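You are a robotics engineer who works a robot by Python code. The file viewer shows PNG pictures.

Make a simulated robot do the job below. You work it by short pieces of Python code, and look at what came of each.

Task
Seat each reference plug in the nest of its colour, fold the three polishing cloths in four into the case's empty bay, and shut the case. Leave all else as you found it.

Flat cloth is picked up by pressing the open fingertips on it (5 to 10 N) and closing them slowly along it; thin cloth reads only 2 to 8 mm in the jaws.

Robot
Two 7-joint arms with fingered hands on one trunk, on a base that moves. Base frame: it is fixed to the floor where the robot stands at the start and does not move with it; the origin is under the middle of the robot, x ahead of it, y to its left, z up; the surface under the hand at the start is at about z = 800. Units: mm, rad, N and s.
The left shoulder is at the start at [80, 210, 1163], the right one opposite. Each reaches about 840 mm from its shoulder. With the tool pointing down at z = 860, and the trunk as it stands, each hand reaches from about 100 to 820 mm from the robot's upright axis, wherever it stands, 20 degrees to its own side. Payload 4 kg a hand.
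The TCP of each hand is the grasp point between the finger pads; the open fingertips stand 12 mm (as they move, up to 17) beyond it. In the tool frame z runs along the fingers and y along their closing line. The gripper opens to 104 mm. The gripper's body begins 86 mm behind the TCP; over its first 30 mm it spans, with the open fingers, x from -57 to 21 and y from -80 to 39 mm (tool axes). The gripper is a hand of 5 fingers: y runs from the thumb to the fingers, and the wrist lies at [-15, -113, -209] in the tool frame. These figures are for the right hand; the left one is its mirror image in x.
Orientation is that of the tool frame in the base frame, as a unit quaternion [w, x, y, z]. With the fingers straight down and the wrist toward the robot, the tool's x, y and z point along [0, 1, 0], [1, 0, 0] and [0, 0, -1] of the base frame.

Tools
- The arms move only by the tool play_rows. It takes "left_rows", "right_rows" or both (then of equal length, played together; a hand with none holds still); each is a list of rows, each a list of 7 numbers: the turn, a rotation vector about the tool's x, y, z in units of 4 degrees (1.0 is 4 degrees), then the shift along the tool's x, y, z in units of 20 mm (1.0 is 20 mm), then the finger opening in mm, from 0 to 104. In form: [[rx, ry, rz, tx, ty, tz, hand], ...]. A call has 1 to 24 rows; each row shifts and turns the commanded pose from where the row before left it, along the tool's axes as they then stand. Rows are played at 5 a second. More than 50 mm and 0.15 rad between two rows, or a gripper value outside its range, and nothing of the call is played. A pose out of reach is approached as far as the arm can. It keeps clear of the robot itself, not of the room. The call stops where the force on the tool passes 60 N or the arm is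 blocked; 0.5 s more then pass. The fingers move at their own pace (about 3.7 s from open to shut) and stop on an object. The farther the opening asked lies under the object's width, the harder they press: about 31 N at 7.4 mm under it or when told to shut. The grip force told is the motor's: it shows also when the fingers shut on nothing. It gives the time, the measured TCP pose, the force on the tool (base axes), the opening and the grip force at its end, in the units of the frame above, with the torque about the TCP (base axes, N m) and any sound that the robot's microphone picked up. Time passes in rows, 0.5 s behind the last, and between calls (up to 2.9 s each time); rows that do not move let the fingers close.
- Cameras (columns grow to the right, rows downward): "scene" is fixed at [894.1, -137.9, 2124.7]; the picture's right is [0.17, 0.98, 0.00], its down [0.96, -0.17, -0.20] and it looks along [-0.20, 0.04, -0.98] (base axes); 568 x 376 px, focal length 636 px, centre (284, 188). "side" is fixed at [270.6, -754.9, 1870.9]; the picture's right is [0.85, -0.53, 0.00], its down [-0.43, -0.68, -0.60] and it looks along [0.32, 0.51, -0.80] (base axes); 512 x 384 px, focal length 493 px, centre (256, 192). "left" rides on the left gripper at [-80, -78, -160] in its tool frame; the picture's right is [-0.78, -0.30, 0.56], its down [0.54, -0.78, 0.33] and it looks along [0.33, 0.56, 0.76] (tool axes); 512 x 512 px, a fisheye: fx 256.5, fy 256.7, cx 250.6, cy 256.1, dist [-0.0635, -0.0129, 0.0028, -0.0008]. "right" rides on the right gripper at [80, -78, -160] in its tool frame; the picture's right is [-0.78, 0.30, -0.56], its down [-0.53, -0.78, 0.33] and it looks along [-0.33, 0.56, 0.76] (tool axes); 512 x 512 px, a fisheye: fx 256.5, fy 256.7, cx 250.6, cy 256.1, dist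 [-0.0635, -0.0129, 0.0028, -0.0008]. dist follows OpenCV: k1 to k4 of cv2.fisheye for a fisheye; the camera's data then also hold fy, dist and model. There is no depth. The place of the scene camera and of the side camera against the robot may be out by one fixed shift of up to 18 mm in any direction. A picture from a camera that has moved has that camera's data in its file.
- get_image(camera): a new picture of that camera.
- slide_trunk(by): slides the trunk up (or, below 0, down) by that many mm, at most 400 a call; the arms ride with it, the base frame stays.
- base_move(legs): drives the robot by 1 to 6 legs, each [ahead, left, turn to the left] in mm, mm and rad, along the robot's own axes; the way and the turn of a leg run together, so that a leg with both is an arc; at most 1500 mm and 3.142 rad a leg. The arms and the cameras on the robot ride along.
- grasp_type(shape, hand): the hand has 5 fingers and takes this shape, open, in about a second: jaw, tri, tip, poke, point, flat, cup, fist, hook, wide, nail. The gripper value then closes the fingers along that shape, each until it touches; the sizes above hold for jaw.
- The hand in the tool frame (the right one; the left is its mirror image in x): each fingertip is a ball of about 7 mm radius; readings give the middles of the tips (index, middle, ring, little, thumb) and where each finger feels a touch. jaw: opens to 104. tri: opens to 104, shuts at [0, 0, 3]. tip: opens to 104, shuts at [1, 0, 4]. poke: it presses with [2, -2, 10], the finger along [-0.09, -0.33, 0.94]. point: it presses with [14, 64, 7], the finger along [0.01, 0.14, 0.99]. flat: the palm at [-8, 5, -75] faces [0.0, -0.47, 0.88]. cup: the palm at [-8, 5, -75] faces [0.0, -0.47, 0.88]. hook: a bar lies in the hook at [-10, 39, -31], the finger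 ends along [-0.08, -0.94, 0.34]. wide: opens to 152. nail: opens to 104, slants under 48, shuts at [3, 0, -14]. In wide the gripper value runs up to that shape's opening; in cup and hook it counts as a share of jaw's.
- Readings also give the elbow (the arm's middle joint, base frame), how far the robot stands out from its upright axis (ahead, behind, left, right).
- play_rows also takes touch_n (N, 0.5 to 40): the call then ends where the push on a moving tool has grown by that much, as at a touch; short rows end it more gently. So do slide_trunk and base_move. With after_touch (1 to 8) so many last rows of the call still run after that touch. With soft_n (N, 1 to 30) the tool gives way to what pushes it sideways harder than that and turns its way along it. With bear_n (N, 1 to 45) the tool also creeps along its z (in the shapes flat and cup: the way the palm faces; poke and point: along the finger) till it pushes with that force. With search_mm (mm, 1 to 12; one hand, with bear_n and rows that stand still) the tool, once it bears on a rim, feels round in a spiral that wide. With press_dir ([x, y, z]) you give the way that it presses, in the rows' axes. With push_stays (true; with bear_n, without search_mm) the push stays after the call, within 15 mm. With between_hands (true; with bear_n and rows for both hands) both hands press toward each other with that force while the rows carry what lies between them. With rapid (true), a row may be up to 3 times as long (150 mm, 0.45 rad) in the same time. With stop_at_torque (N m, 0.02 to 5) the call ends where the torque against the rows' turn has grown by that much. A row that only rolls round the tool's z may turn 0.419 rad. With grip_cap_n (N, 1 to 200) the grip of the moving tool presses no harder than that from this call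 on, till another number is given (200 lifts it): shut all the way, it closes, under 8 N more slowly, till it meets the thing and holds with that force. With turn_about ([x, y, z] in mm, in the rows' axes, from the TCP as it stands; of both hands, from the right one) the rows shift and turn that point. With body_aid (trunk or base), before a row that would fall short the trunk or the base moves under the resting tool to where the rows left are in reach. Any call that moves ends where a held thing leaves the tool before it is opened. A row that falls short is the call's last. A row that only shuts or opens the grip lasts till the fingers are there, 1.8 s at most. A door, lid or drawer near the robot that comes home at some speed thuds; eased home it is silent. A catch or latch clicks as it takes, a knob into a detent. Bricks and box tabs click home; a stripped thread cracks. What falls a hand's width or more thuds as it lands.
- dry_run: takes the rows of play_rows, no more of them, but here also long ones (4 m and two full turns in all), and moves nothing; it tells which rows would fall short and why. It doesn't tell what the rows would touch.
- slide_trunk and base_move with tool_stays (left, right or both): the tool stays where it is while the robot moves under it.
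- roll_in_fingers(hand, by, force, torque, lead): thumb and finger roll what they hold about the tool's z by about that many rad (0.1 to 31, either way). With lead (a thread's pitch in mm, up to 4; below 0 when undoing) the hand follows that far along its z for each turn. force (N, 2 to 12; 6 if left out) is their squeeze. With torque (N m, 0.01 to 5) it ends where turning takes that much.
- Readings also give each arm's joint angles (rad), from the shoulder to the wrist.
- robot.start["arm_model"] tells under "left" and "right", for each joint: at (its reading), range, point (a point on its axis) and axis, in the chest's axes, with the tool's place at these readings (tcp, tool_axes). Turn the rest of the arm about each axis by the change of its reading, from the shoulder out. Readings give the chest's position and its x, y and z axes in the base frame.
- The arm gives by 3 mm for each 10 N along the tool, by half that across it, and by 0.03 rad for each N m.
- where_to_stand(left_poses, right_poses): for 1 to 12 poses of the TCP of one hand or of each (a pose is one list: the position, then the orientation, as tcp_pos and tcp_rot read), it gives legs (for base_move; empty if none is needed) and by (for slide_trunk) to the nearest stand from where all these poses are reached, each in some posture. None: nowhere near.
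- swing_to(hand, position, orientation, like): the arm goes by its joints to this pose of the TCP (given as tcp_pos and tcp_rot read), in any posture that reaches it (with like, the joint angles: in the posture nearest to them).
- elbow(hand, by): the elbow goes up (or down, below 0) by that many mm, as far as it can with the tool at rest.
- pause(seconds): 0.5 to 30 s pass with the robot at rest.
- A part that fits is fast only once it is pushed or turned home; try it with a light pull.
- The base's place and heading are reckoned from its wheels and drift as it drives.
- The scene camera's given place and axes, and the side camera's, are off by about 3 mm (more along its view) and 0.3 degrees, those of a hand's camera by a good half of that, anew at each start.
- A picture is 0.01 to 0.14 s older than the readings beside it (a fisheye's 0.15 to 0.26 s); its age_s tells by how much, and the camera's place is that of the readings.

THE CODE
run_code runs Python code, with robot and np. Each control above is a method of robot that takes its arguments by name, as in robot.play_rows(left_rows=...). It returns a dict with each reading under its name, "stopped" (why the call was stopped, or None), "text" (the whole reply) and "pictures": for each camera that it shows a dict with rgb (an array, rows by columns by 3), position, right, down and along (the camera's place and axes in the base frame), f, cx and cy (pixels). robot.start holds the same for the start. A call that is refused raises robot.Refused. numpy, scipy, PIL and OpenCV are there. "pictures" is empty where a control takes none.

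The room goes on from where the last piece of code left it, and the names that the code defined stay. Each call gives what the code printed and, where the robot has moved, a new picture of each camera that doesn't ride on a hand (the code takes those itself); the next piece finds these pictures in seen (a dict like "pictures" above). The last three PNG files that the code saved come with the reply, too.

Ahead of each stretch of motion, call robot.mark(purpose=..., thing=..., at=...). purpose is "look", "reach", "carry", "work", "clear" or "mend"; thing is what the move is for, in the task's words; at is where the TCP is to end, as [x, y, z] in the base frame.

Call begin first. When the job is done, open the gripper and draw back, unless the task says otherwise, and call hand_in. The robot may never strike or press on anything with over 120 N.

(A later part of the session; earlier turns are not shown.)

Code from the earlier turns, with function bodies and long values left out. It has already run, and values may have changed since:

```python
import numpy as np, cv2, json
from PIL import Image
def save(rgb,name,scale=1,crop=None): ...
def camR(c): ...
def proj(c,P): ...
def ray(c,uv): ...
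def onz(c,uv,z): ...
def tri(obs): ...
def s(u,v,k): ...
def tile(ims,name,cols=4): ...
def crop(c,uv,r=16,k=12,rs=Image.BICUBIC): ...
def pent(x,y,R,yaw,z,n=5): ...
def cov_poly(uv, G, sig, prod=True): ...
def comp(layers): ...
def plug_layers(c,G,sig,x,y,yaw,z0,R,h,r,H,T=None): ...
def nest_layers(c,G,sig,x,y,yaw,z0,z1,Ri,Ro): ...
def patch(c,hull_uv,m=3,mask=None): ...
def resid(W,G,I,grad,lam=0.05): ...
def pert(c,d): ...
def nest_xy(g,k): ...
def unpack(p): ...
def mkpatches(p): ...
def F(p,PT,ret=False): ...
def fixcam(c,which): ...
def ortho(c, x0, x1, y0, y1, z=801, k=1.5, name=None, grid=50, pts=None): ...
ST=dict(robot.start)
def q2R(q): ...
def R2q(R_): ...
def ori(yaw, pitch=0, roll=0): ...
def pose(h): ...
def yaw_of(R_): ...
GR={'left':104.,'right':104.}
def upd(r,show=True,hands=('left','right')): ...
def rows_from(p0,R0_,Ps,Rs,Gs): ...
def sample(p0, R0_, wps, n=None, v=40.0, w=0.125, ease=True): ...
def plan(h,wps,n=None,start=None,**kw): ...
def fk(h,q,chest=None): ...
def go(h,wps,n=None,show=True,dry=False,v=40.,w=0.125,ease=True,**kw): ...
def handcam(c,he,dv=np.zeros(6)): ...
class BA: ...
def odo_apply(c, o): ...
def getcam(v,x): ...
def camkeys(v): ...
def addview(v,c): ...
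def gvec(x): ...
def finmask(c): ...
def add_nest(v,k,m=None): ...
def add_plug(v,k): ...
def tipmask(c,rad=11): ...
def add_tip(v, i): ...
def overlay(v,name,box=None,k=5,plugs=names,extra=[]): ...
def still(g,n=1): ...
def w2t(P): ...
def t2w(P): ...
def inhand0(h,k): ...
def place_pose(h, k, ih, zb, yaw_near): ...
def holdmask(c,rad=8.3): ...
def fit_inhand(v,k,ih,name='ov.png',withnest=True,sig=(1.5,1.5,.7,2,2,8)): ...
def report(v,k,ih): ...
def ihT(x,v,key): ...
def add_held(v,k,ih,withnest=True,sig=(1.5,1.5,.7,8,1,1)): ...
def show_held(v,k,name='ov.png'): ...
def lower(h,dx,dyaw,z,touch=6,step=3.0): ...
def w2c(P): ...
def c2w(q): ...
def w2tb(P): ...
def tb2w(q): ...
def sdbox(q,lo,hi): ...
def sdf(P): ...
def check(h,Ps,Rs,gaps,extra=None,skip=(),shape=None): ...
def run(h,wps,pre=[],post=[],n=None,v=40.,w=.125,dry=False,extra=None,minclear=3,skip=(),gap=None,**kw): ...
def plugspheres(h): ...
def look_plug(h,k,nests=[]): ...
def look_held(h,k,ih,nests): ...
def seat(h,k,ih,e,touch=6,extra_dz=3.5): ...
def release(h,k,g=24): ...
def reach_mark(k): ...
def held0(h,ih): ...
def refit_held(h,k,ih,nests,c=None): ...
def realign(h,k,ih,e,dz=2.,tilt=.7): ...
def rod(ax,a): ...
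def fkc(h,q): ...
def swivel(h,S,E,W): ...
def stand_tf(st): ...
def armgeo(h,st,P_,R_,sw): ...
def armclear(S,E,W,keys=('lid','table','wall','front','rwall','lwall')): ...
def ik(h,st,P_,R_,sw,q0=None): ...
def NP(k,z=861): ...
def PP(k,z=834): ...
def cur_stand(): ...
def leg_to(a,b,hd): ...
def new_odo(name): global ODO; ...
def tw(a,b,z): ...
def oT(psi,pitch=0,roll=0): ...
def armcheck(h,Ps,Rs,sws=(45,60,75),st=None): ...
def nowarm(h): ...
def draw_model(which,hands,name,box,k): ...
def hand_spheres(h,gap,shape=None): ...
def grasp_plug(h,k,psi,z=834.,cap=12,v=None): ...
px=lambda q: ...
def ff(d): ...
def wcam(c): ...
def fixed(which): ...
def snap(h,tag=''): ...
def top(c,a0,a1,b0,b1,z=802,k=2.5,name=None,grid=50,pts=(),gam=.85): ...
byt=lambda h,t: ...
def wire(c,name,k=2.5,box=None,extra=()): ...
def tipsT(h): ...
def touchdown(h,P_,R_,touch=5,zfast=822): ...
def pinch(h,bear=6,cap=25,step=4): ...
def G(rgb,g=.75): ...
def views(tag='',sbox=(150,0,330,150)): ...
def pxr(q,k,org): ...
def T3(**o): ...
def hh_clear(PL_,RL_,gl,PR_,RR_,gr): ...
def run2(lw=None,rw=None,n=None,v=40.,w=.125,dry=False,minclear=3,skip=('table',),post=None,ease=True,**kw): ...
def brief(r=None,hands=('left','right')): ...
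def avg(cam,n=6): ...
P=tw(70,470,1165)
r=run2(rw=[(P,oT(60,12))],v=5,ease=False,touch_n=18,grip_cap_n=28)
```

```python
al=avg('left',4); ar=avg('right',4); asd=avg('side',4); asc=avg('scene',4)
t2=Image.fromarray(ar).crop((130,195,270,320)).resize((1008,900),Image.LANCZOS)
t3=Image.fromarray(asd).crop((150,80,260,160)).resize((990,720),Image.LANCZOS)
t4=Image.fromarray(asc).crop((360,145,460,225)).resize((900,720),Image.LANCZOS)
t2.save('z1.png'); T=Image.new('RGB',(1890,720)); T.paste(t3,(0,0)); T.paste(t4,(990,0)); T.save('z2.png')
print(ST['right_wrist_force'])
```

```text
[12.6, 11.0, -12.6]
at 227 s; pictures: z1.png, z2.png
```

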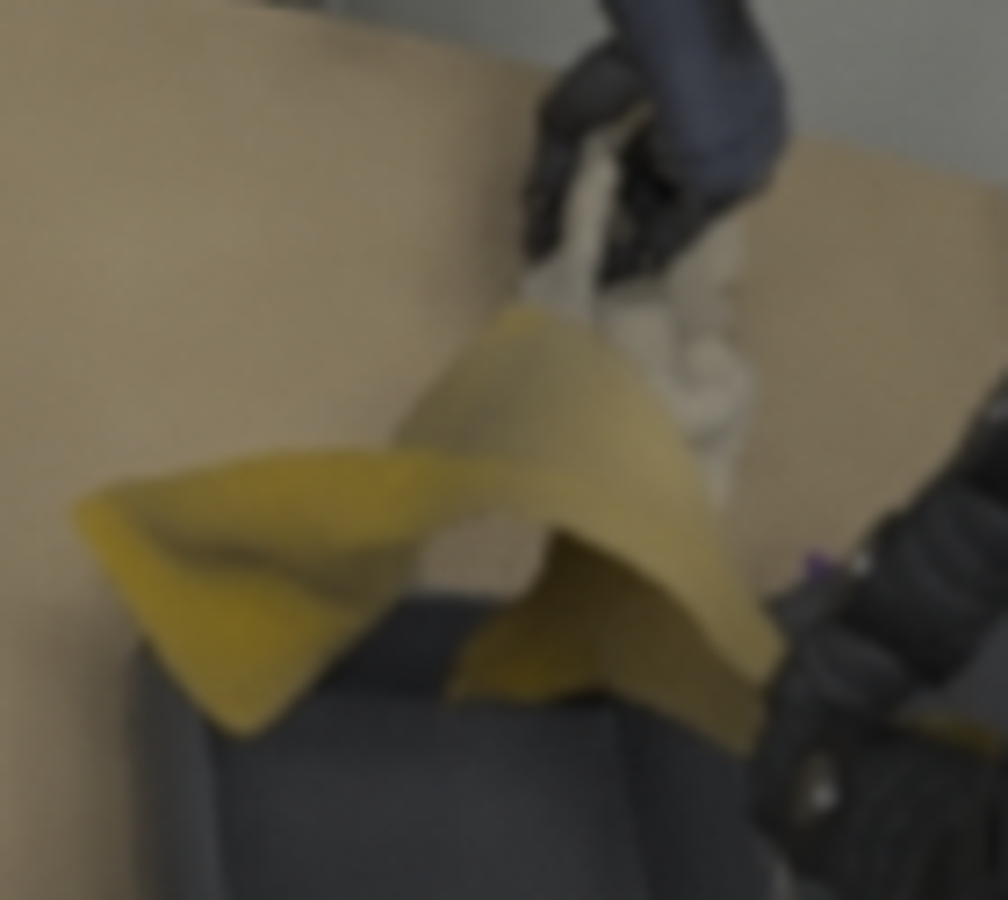

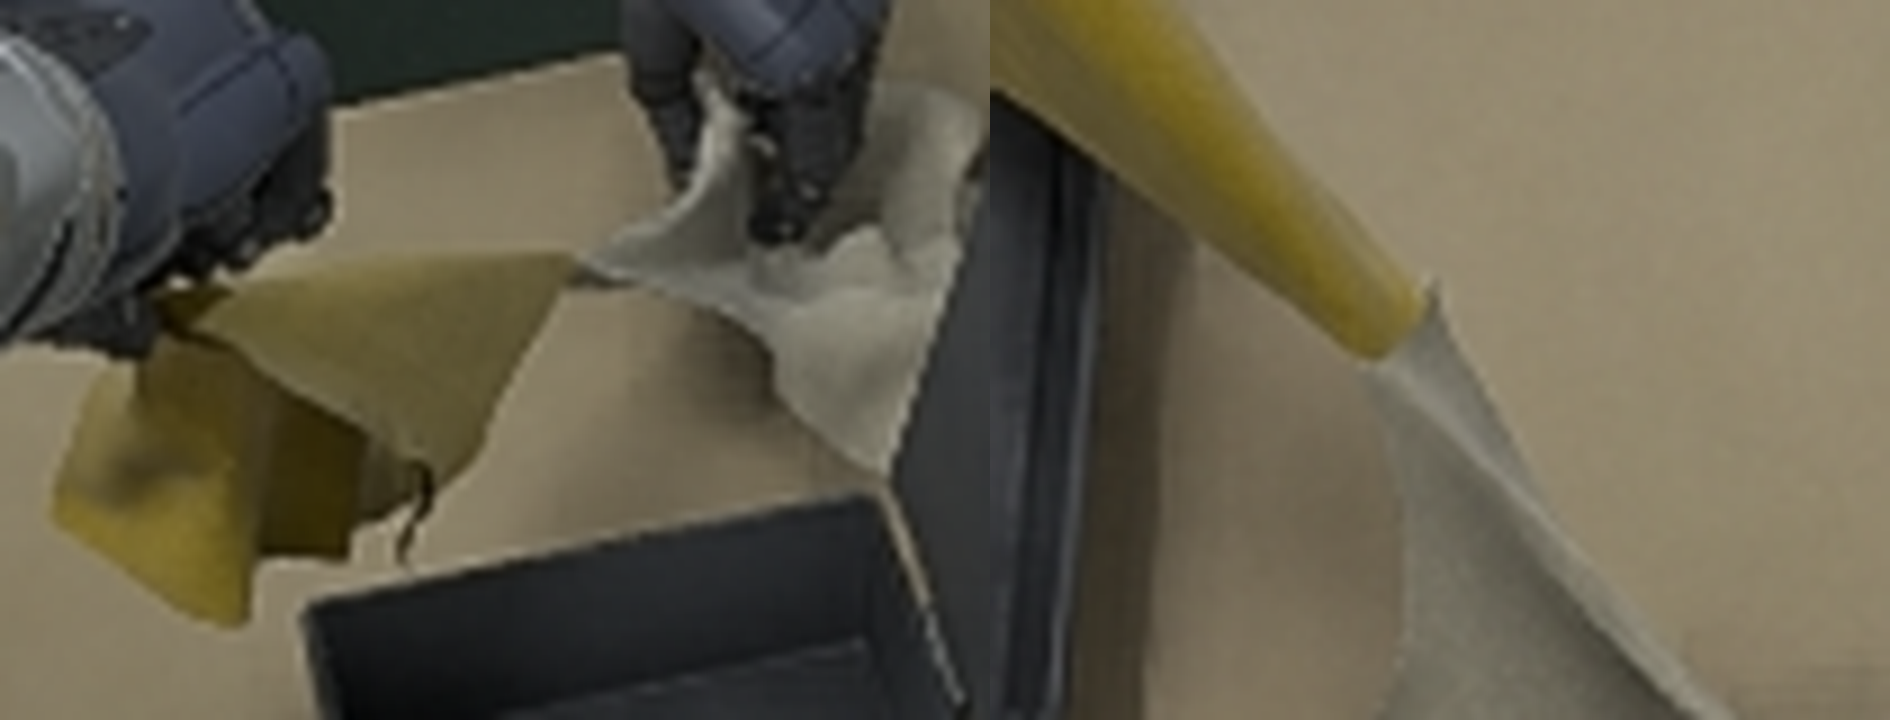

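```python
P=tw(64,440,1178)
robot.mark(purpose="mend",thing="yellow polishing cloth (draw it free of the white one)",at=[float(x) for x in P])
r=run2(rw=[(P,oT(62,14))],v=4,ease=False,touch_n=14,grip_cap_n=31)
print(ST['left_wrist_force'],ST['left_finger_gap'],ST['left_tcp_pos'])
cl,cr,sc,sd=views('s7')
```

```text
right clear {} arm {33: (239.0, 'table', 0), 48: (295.0, 'table', 0)} Dmax 380
13 rows; hands apart (372, 0, (-86, -88, -173), (3, 18, -10)) ['every row is in reach']
t 230.9 stopped None []
   right T [  63.8  437.9 1183.5] psi 61.5 F [-0.7, 1.0, -0.2] gap 8.6 grip 3.0 sw 43 tips [[5.5, -13.1, -4.6], [-5.3, -0.5, -2.9]]
[-2.1, -0.9, 24.0] 11.5 [825.4, 253.8, 809.5]
at 232 s; pictures: scene, side, hands.png, fixed.png
```

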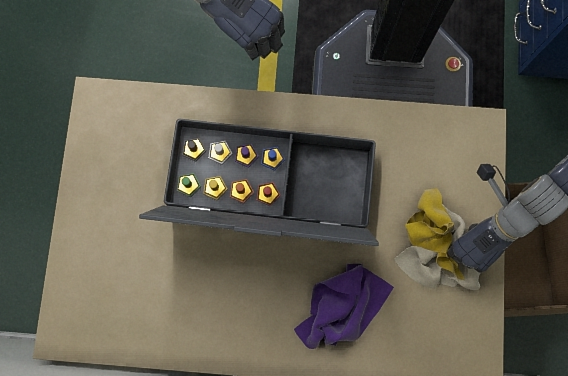

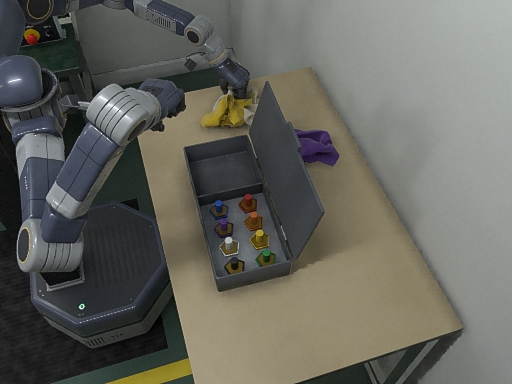

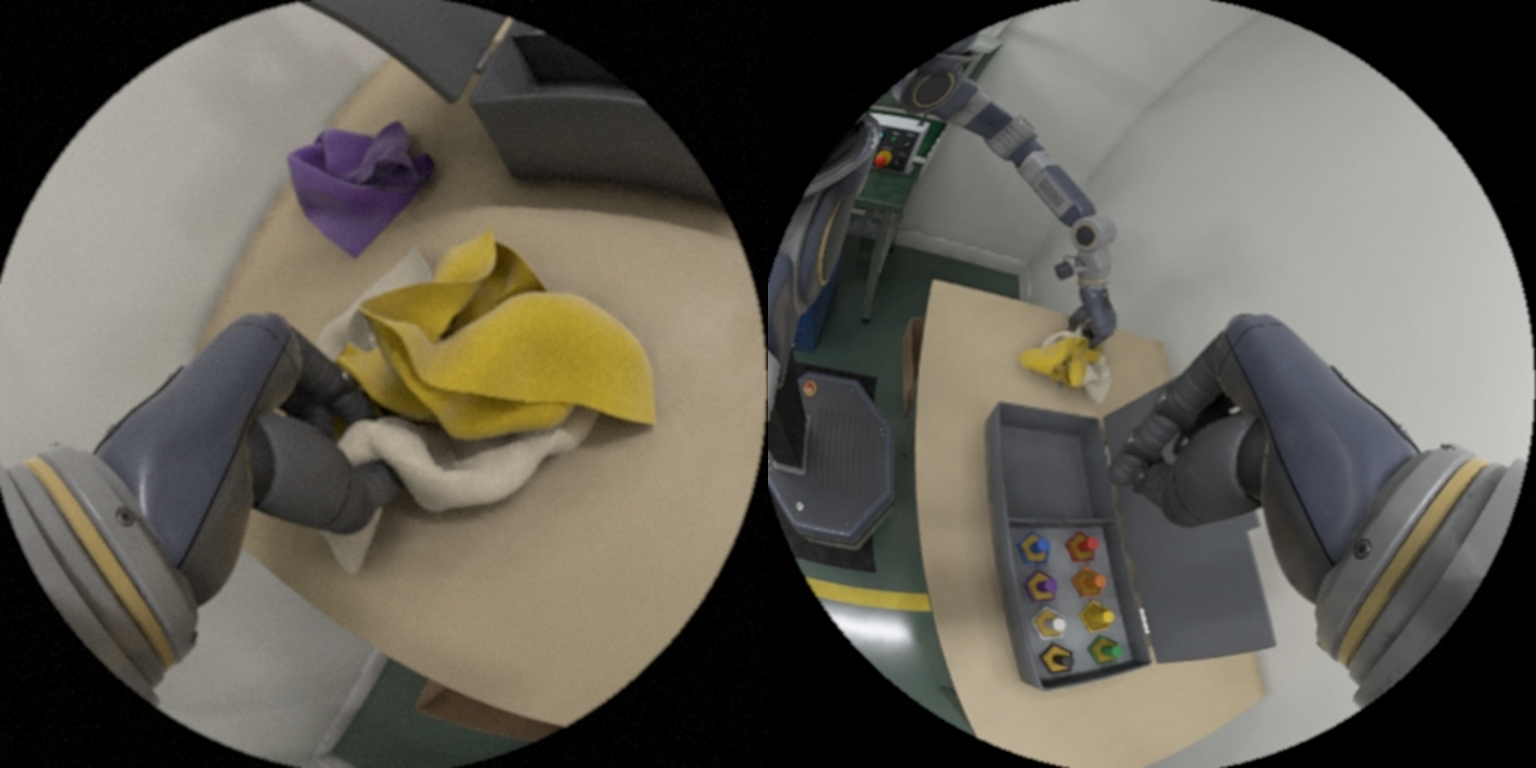

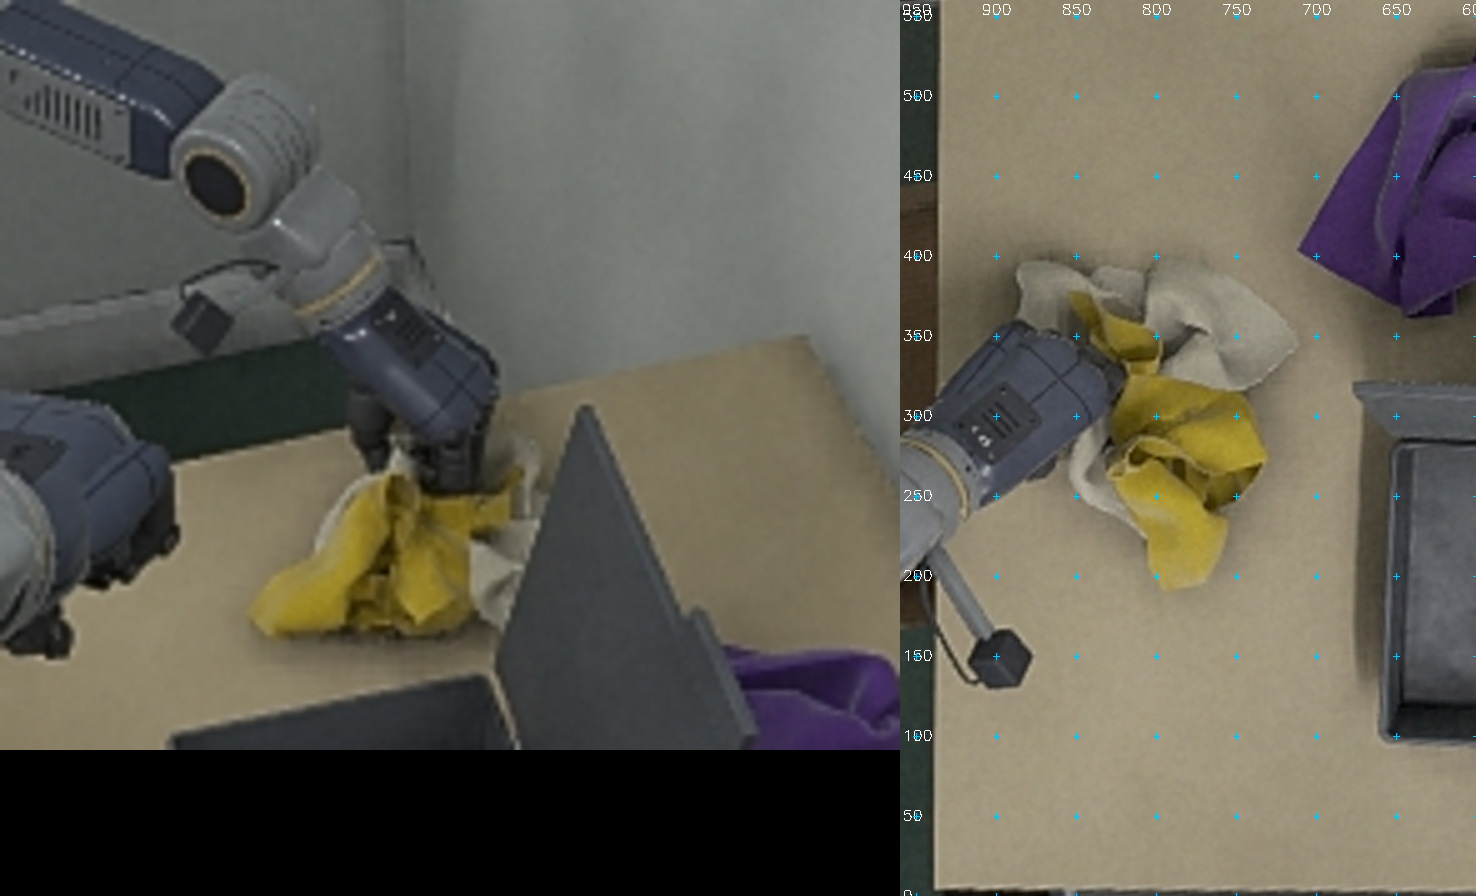

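```python
al=avg('left',4); ar=avg('right',4); asd=avg('side',4); asc=avg('scene',4)
Image.fromarray(G(al,.85)).crop((190,130,460,400)).resize((1080,1080),Image.LANCZOS).save('z1.png')
t3=Image.fromarray(asd).crop((185,70,275,145)).resize((900,750),Image.LANCZOS)
sc2=dict(sc); sc2['rgb']=asc
t4=top(sc2,160,420,680,920,z=810,k=3,grid=25)
T=Image.new('RGB',(1620,780)); T.paste(t3,(0,0)); T.paste(t4,(900,0)); T.save('z2.png')
print(r['text'])
```

```text
clock: 230.9
left_tcp_pos: [825.4, 253.8, 809.5]
left_tcp_rot: [0.007, 0.964, 0.266, -0.003]
left_wrist_force: [-2.1, -0.9, 24.0]
left_still pressing with: 24
left_ft_torque: [-0.31, 0.19, -0.26]
left_finger_gap: 11.5
left_grasp_force: 28.5
left_shape: tip
left_fingertips: [[-1.5, 4.4, 1.1], [8.1, -3.0, -58.6], [24.6, -5.4, -64.9], [36.7, -6.2, -69.8], [-7.2, -8.8, 0.1]]
left_touch: [-, -, -, -, [-6.8, -10.0, 9.4]]
left_joint angles: [0.586, 1.175, -1.618, 1.337, 1.21, -0.78, -0.01]
left_elbow: [643.0, 628.0, 1047.0]
right_tcp_pos: [485.8, -74.0, 1183.5]
right_tcp_rot: [0.044, 0.361, 0.925, 0.114]
right_wrist_force: [-0.7, 1.0, -0.2]
right_ft_torque: [-0.12, -0.21, -0.22]
right_finger_gap: 8.6
right_grasp_force: 3.0
right_shape: tip
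right_fingertips: [[5.5, -13.1, -4.6], [-8.7, -3.2, -53.8], [-25.6, -6.8, -61.0], [-36.1, -6.0, -67.8], [-5.3, -0.5, -2.9]]
right_joint angles: [1.546, 1.468, -0.635, 1.642, 2.279, -1.861, -0.571]
right_elbow: [214.0, -180.0, 1114.0]
right joints allow a turn about the tool's z of: [1.571, -0.698]
trunk travel left (down, up): [-538.0, 302.0]
robot x, y, heading: [257.4, 333.3, -0.244]
stands out: [630.0, 270.0, 450.0, 560.0]
chest position: [259.8, 329.8, 1163.5]
chest axes: [[0.9711, -0.2388, 0.0012], [0.2388, 0.9711, 0.0009], [-0.0014, -0.0006, 1.0]]
at 232 s; pictures: z1.png, z2.png
```

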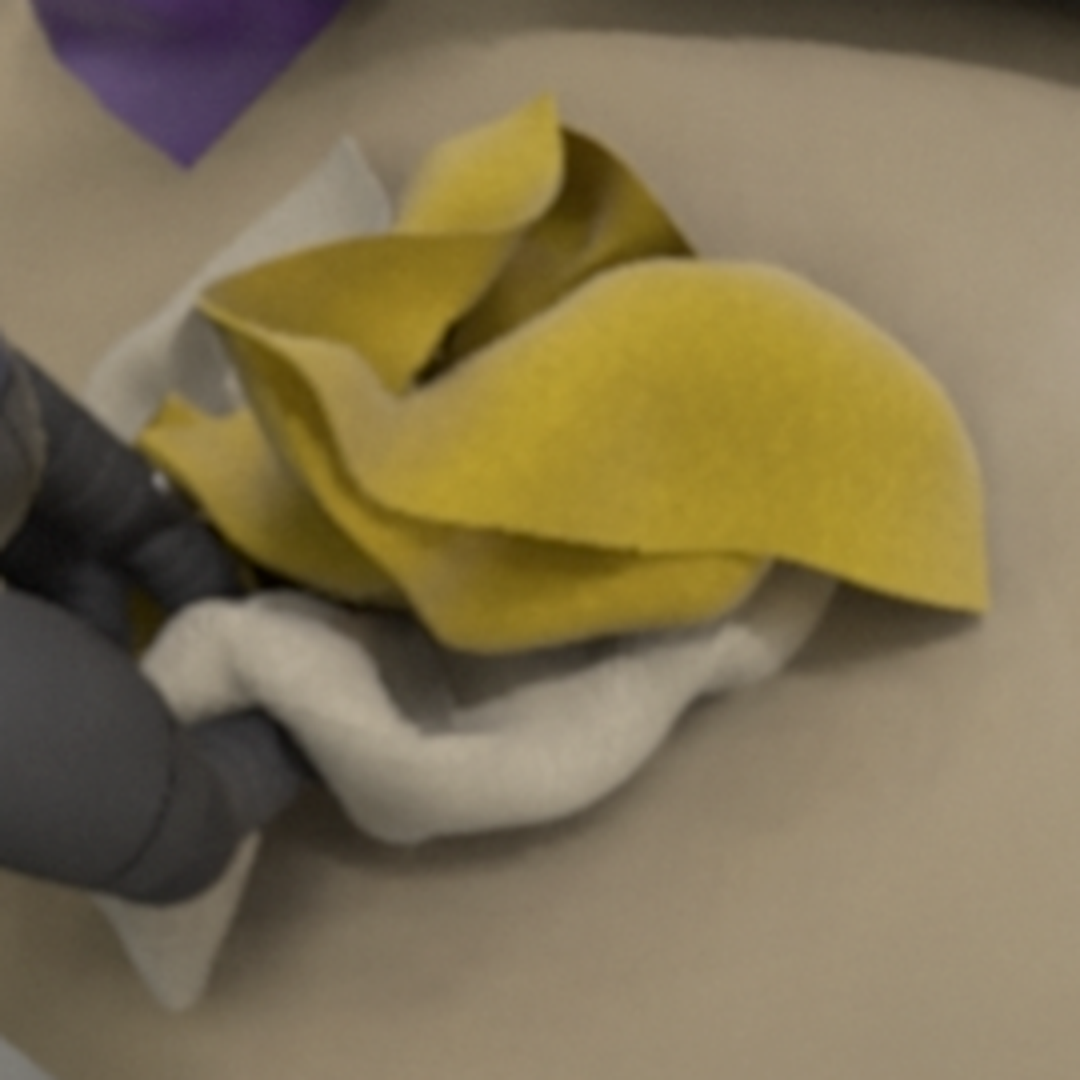

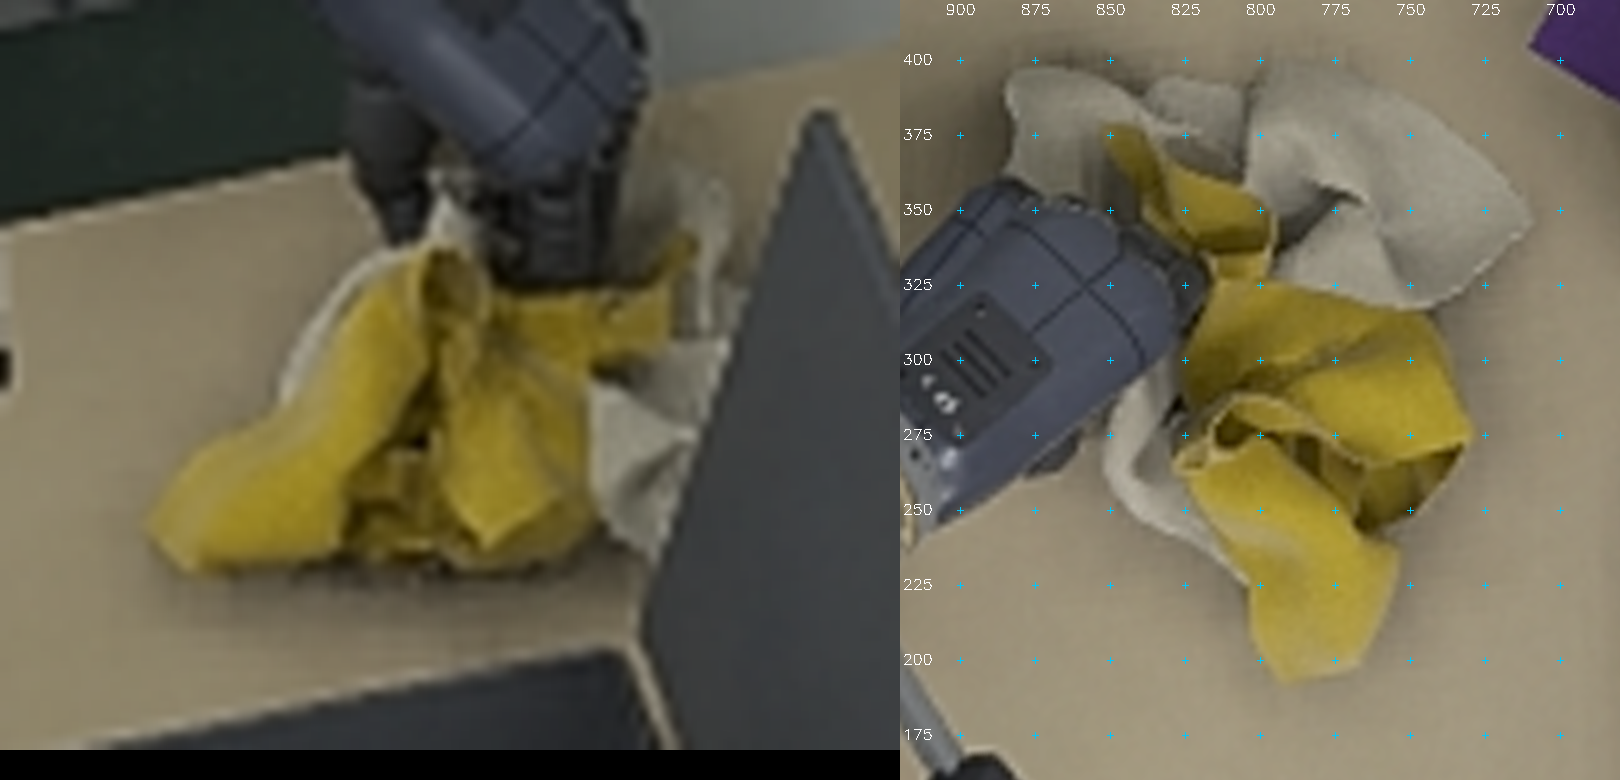

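```python
def zl(x,y): return (190+x/4-.375,130+y/4-.375)
def zs(x,y): return (185+x/10-.45,70+y/10-.45)
print([k for k in cl.keys()])
```

```text
['position', 'right', 'down', 'along', 'f', 'cx', 'cy', 'fy', 'dist', 'model', 'age_s', 'rgb', 'tcp', 'hand', 'tag', 'tips', 'odo']
at 232 s; pictures: none, as the robot has not moved
```

```python
def sct(a,b,z=810): return proj(sc,tb2w([a,b,z]))[0]
def T3(*obs):
    p,res=tri(list(obs)); return np.round(w2tb(p),1),np.round(res,1)
print('front corner',T3((cl,zl(985,612)),(sc,sct(192,792)),(sd,zs(148,525))))
print('standing corner',T3((cl,zl(550,95)),(sd,zs(485,545))))
print('top',T3((cl,zl(200,298)),(sc,sct(287,806))))
for nm,uv in dict(wt1=(830,585),wt2=(780,565),wt3=(740,690),fl1=(970,450),fl2=(780,265)).items():
    print(nm,[np.round(w2tb(onz(cl,zl(*uv),z)),0) for z in (803,815,830)])
print(w2tb(np.array(cl['position'])))
top(cl,160,330,700,880,z=803,k=4,grid=25,name='z1.png')
```

```text
front corner (array([183.1, 800.6, 789.9]), array([-1.4, -0.7,  1.9, -1.8, -2.6,  2.1]))
standing corner (array([276.9, 728.7, 830.1]), array([-0.1, -0. , -0.4,  0.3]))
top (array([300.8, 799.3, 869.4]), array([ 1.1, -0.9,  3.8,  2.6]))
wt1 [array([212., 806., 803.]), array([211., 809., 815.]), array([210., 813., 830.])]
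wt2 [array([222., 804., 803.]), array([220., 808., 815.]), array([218., 812., 830.])]
wt3 [array([223., 826., 803.]), array([221., 828., 815.]), array([219., 830., 830.])]
fl1 [array([190., 777., 803.]), array([191., 783., 815.]), array([191., 789., 830.])]
fl2 [array([233., 747., 803.]), array([230., 754., 815.]), array([227., 764., 830.])]
[195.73 851.12 969.1 ]
at 232 s; pictures: z1.png
```

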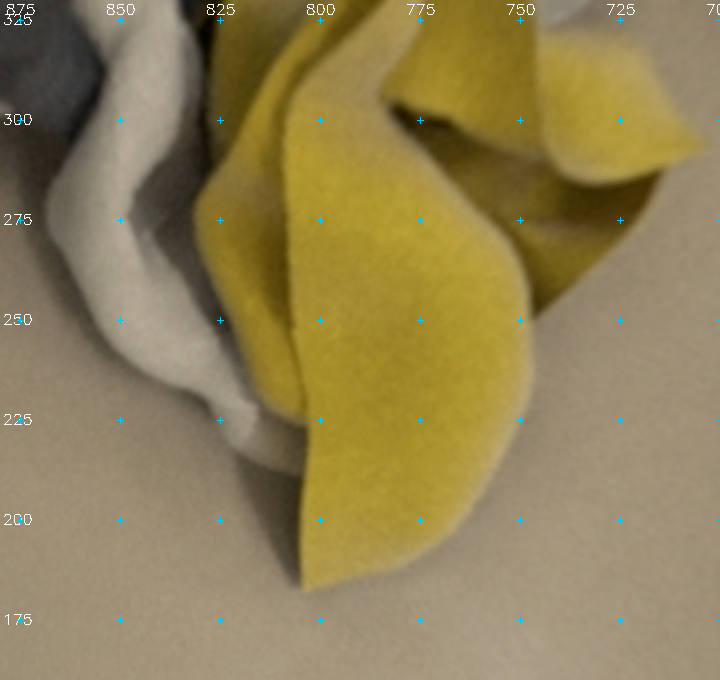

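```python
W=[(tw(110,640,1020),oT(30,4),36),(tw(170,770,880),oT(8),36),(tw(186,786,852),oT(5),36)]
run2(rw=W,v=40,dry=True)
W2=[(tw(110,640,1020),oT(35,4),36),(tw(170,770,880),oT(22),36),(tw(186,786,852),oT(20),36),(tw(186,786,813),oT(20),36)]
run2(rw=W2,v=40,dry=True)
W3=[(tw(110,640,1020),oT(35,4),36),(tw(170,770,880),oT(8),36),(tw(186,786,852),oT(5),36),(tw(186,786,813),oT(5),36)]
run2(rw=W3,v=40,dry=True)
```

```text
right clear {} arm {28: (49.0, 'table', 13), 43: (64.0, 'front', 14)} Dmax 368
15 rows; hands apart (15, 14, (-86, -88, -173), (6, -5, -98)) ['every row is in reach']
right clear {} arm {28: (50.0, 'table', 13), 43: (71.0, 'table', 15)} Dmax 369
16 rows; hands apart (18, 13, (-86, -88, -173), (6, -5, -98)) ['every row is in reach']
right clear {} arm {28: (49.0, 'table', 13), 43: (65.0, 'front', 13)} Dmax 369
16 rows; hands apart (17, 13, (-86, -88, -173), (6, -5, -98)) ['every row is in reach']
at 232 s; pictures: scene, side
```

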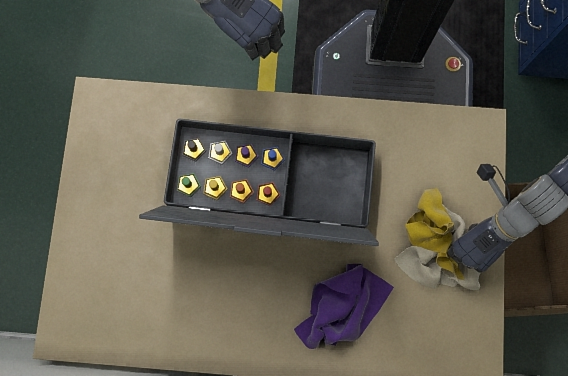

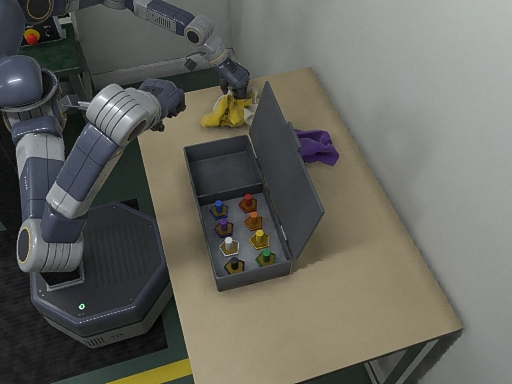

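```python
robot.mark(purpose="mend",thing="yellow polishing cloth (take its corner again)",at=[float(x) for x in tw(186,786,813)])
W=[(tw(110,640,1020),oT(35,4),36),(tw(165,760,890),oT(16),36),(tw(180,778,858),oT(15),36)]
r=run2(rw=W,v=40,grip_cap_n=12)
print(ST['right_elbow'],nowarm('right'))
cl,cr,sc,sd=views('s8')
top(cr,150,300,720,870,z=803,k=5,grid=25,name='z1.png')
```

```text
right clear {} arm {28: (50.0, 'table', 14), 43: (72.0, 'front', 13)} Dmax 369
15 rows; hands apart (22, 14, (-86, -88, -173), (6, -5, -98)) ['every row is in reach']
t 235.8 stopped None []
   right T [178.8 777.1 856.4] psi 15.1 F [0.5, 0.7, 1.5] gap 34.6 grip 0.0 sw 82 tips [[-0.3, 25.5, 3.9], [0.8, -25.8, 3.1]]
[507.0, -83.0, 1080.0] (82, {'lid': 194.0, 'table': 216.0, 'wall': 461.0, 'front': 155.0, 'rwall': 222.0, 'lwall': 165.0})
at 236 s; pictures: scene, side, hands.png, fixed.png, z1.png
```

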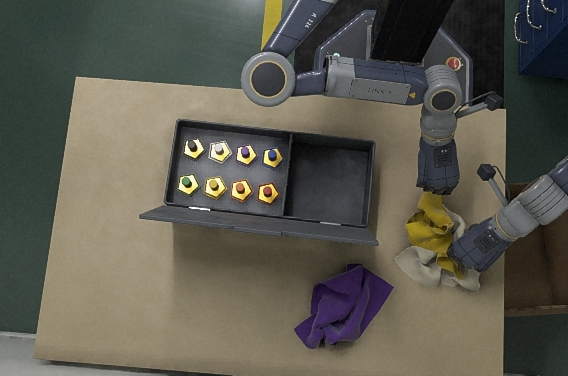

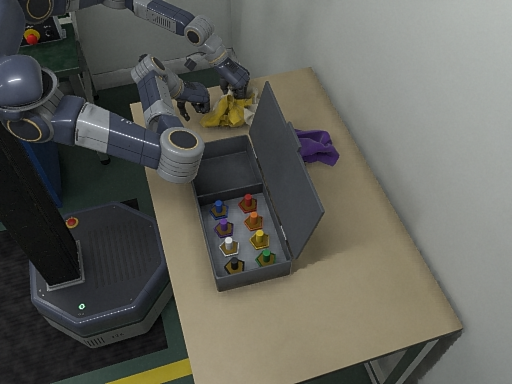

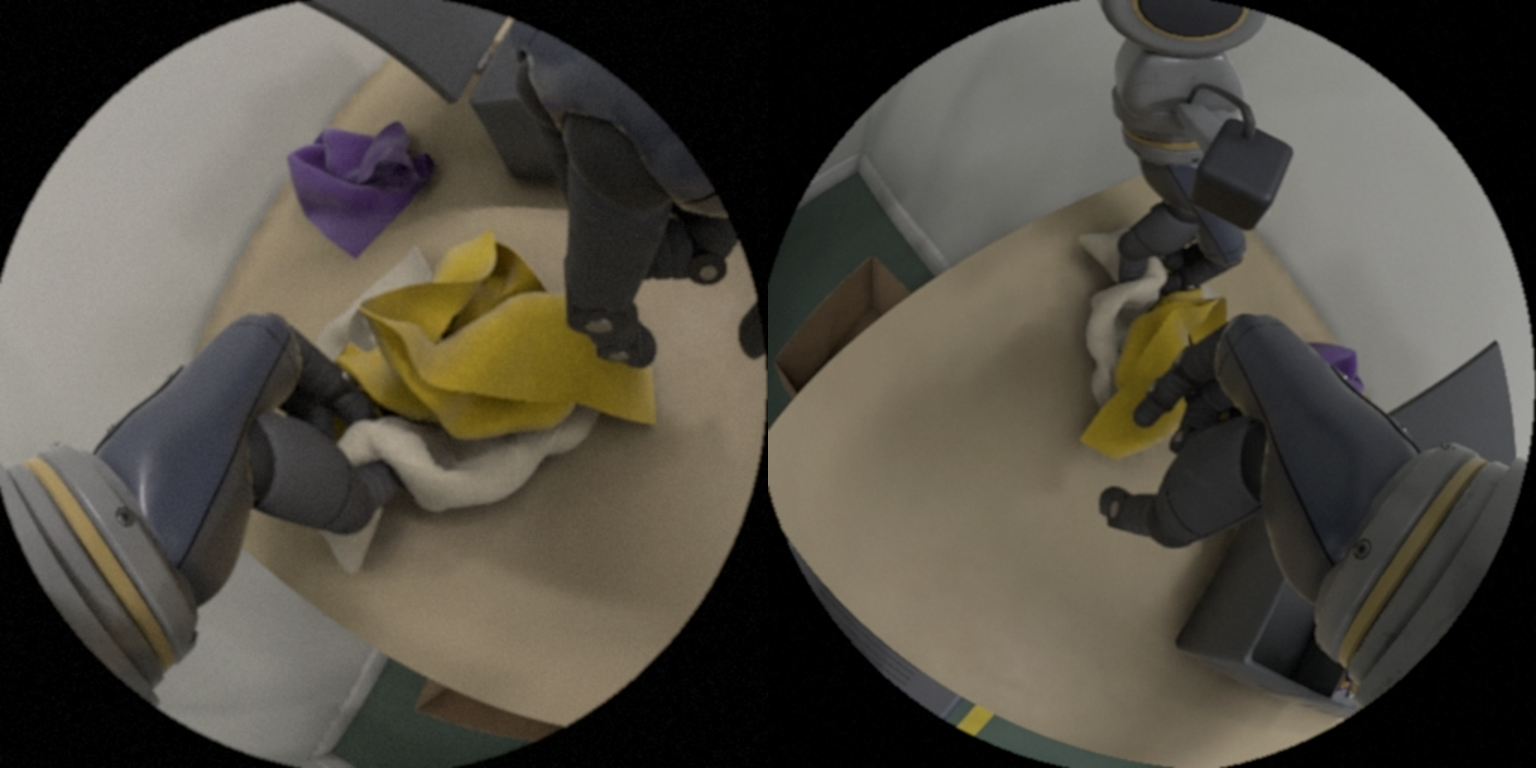

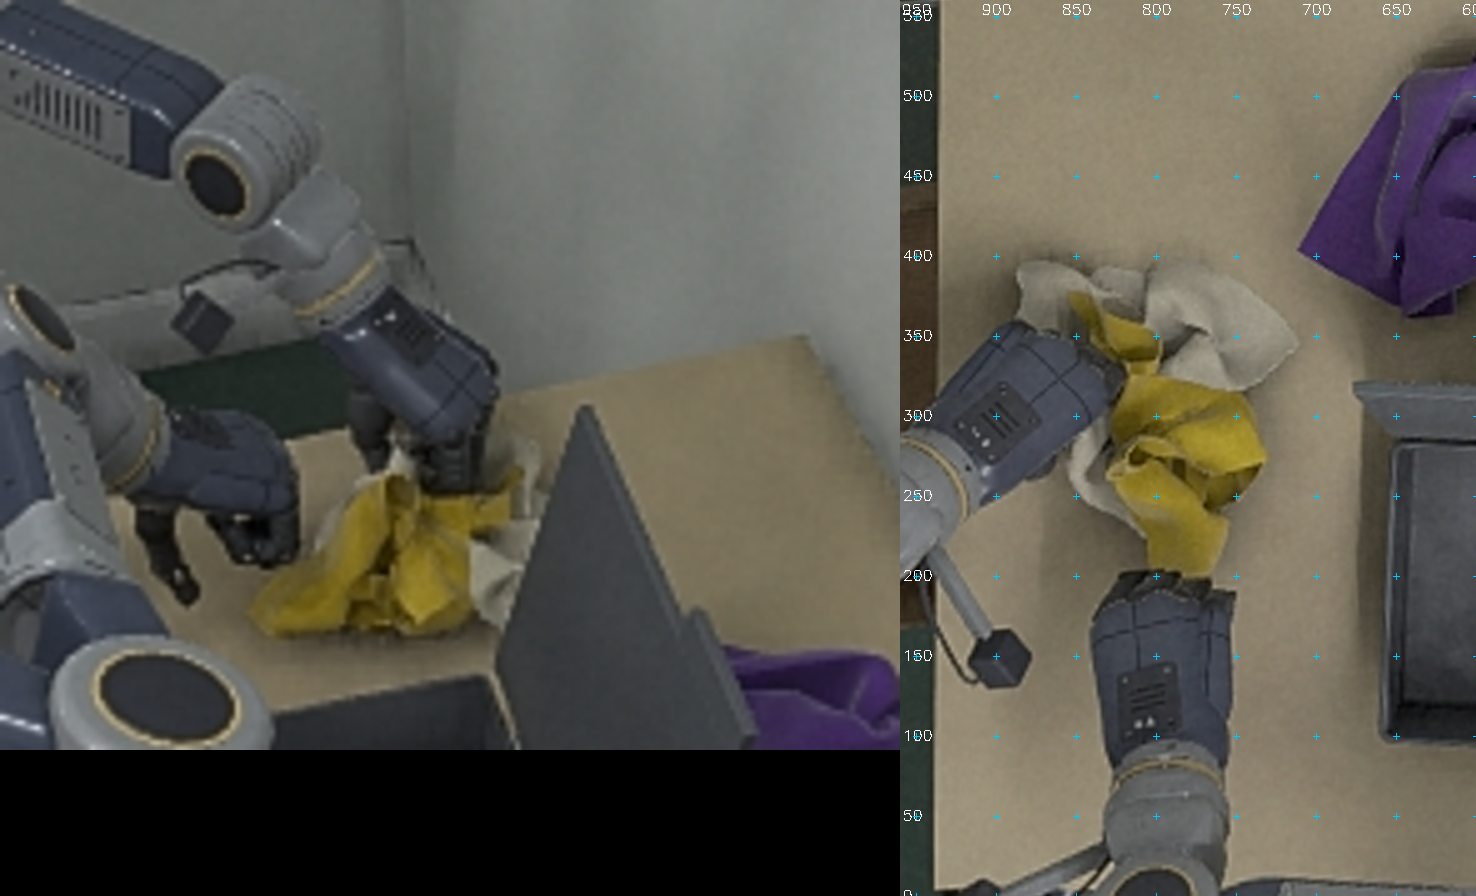

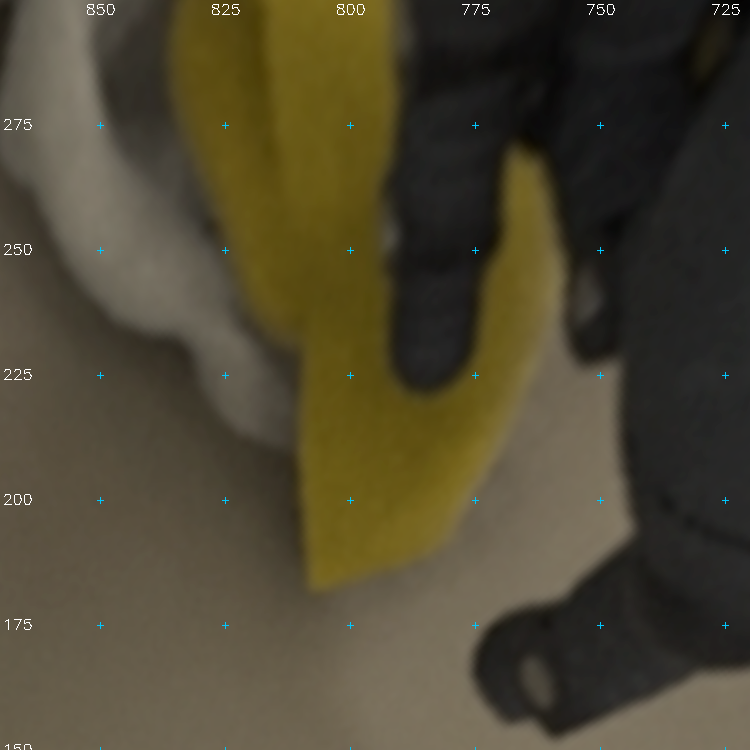

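```python
robot.mark(purpose="mend",thing="yellow polishing cloth (take its corner again)",at=[float(x) for x in tw(193,789,812)])
run2(rw=[(tw(190,786,835),oT(3),24),(tw(193,789,812),oT(0),24)],dry=True)
GR['right']=24
touchdown('right',tw(193,789,805),oT(0))
pinch('right',cap=12)
cl,cr,sc,sd=views('s9')
```

```text
right clear {} arm {67: (86.0, 'front', 4), 82: (131.0, 'front', 4)} Dmax 358
5 rows; hands apart (21, 1, (-86, -88, -173), (6, -5, -98)) ['every row is in reach']
clear {}
t 239.0 stopped: stopped in row 9 (right hand): the force on the tool changed by as much as was asked; the commanded pose now lies on the row's line, as far along as the tool got
  right [696.8 234.2 812.6] yaw -13.8 z [ 0. -0. -1.] F [0.3, 1.1, 4.0] gap 23.0 grip 0.0 elbow [522.0, -46.0, 1050.0]
    left_still pressing with : 24
    left_touch : [None, None, None, None, [-6.9, -10.3, 8.6]]
    right_touch : [None, None, None, None, [4.3, -24.2, 11.4]]
    right joints allow a turn about the tool's z of : [1.396, -1.047]
    stopped in row 9 (right hand) : the force on the tool changed by as much as was asked; the commanded pose now lies on the row's line, as far along as the tool got
t 241.3 stopped: None
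  right [696.5 235.1 810. ] yaw -13.8 z [ 0.  0. -1.] F [-0.9, 0.9, 6.9] gap 10.1 grip 11.8 elbow [522.0, -45.0, 1049.0]
    left_mean force : [-2.31, -1.72, 24.03]
    left_still pressing with : 24
    left_touch : [None, None, None, None, [-6.7, -10.5, 8.6]]
    right_mean force : [-0.13, 0.72, 4.41]
    right joints allow a turn about the tool's z of : [1.396, -1.047]
[[2.1, 4.9, 0.9], [-9.2, -4.3, -57.0], [-24.5, -5.6, -63.8], [-36.1, -6.6, -70.2], [-0.4, -5.1, -0.4]]
at 241 s; pictures: scene, side, hands.png, fixed.png
```

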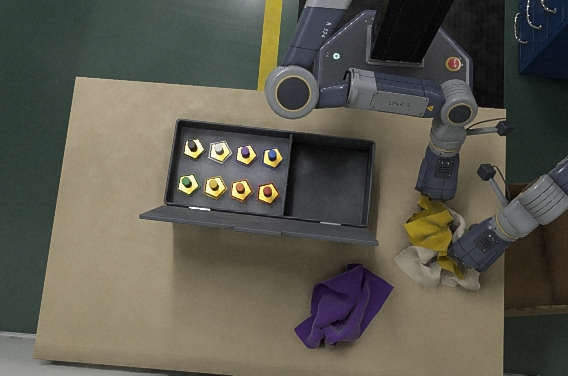

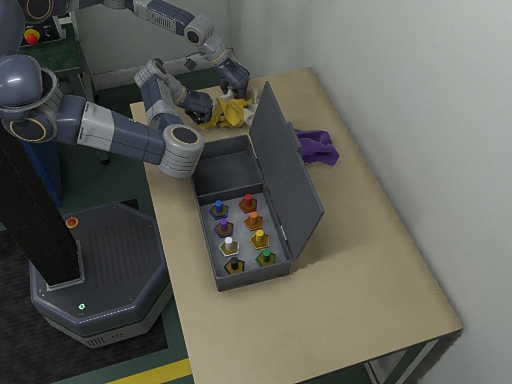

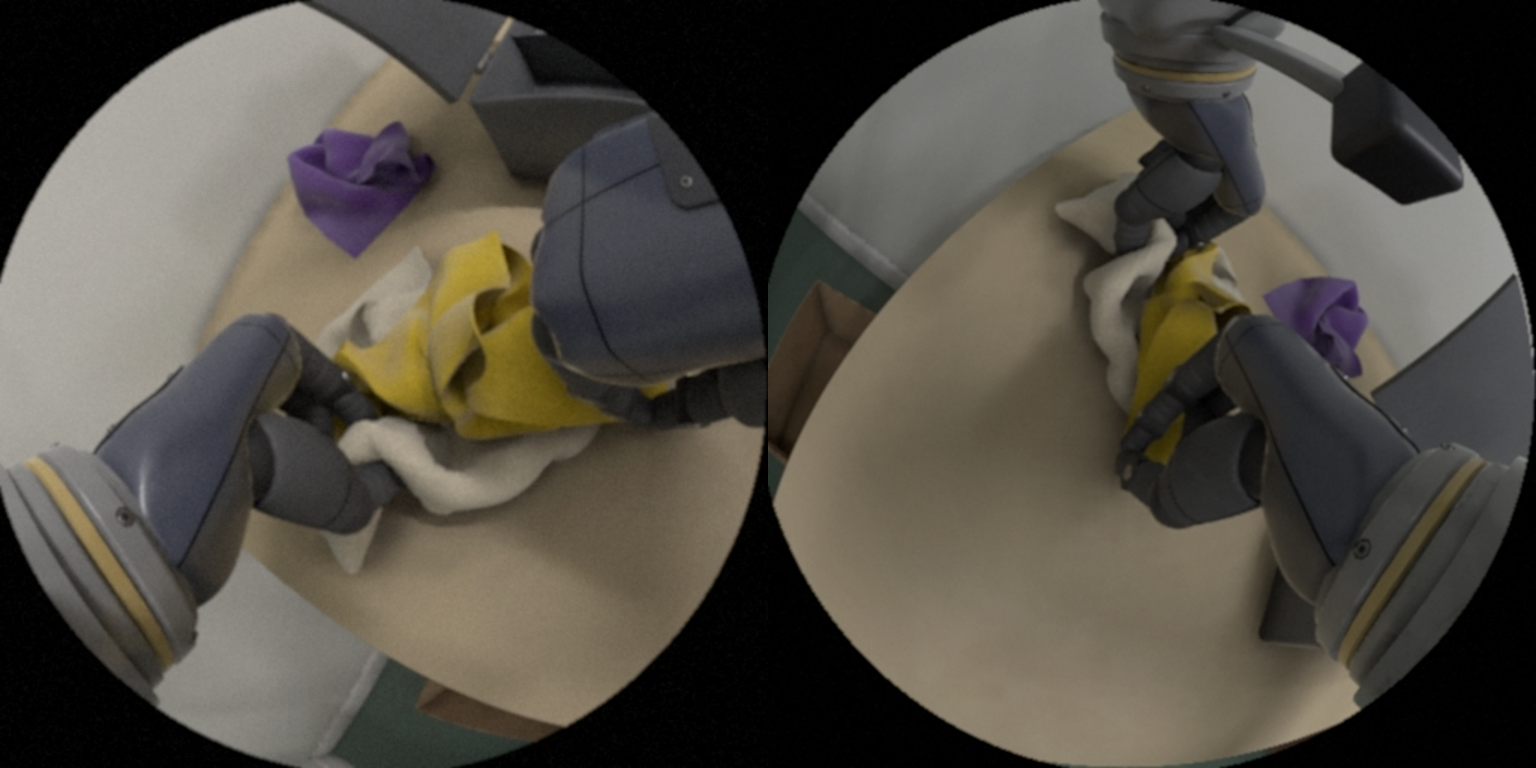

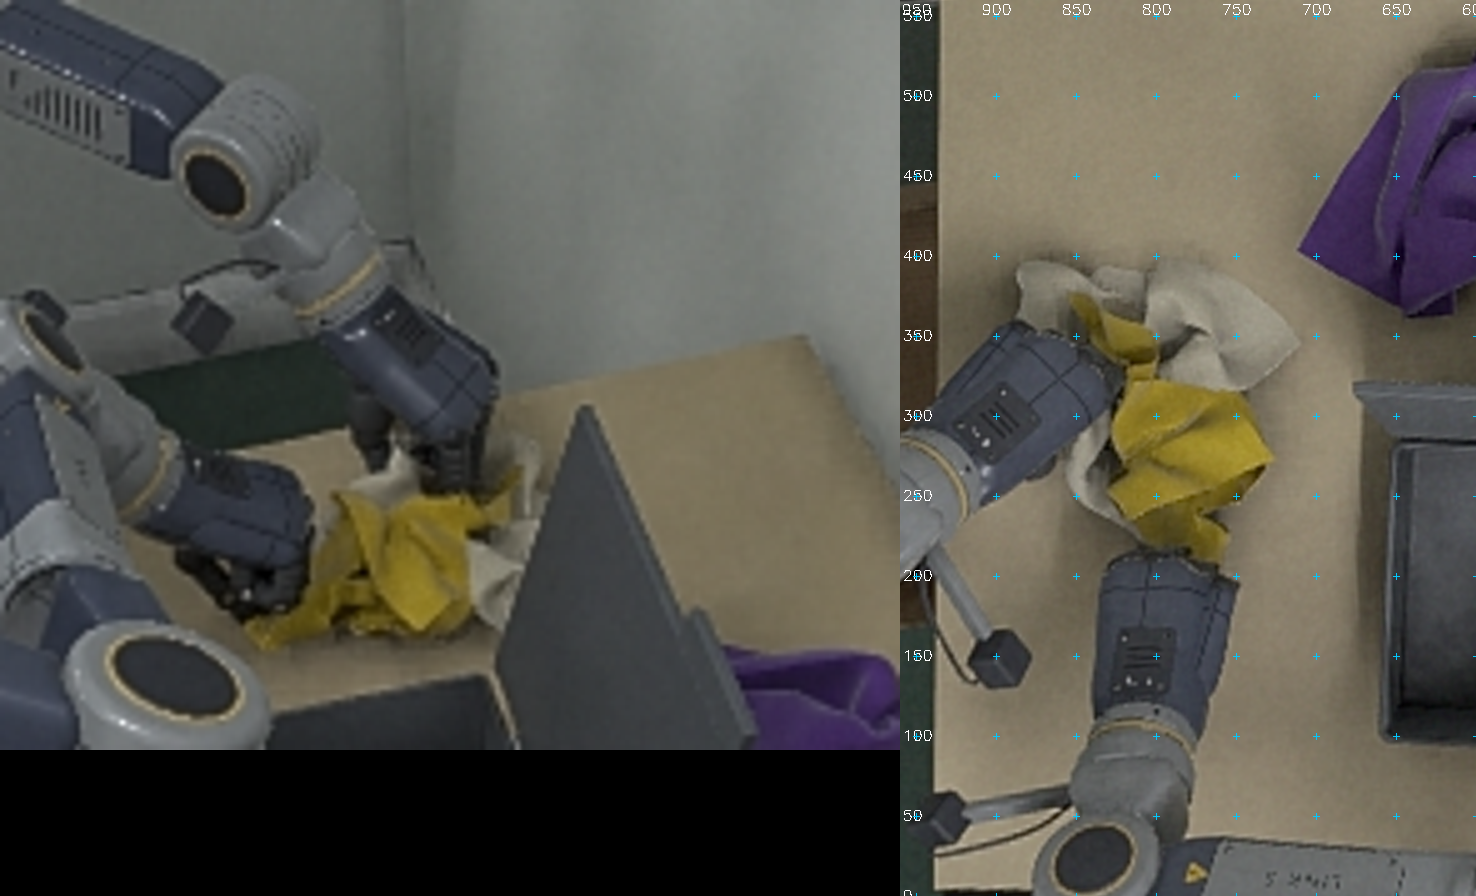

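```python
P=tw(95,680,990)
robot.mark(purpose="mend",thing="yellow polishing cloth (draw it off the white one)",at=[float(x) for x in P])
r=run2(rw=[(tw(186,782,835),oT(2)),(tw(140,735,900),oT(20)),(P,oT(40))],v=16,ease=False,touch_n=9)
cl,cr,sc,sd=views('s10')
```

```text
right clear {} arm {64: (82.0, 'front', 0), 79: (129.0, 'front', 0)} Dmax 347
15 rows; hands apart (27, 1, (-86, -88, -173), (6, -5, -98)) ['every row is in reach']
t 242.2 stopped stopped in row 1 (right hand): the held thing left the tool; the commanded pose is now the measured one []
   right T [190.2 785.6 820.5] psi 0.8 F [-0.4, 0.3, 1.8] gap 0.0 grip 2.0 sw 79 tips [[1.6, 5.9, 5.0], [0.0, -5.7, 3.8]]
at 242 s; pictures: scene, side, hands.png, fixed.png
```

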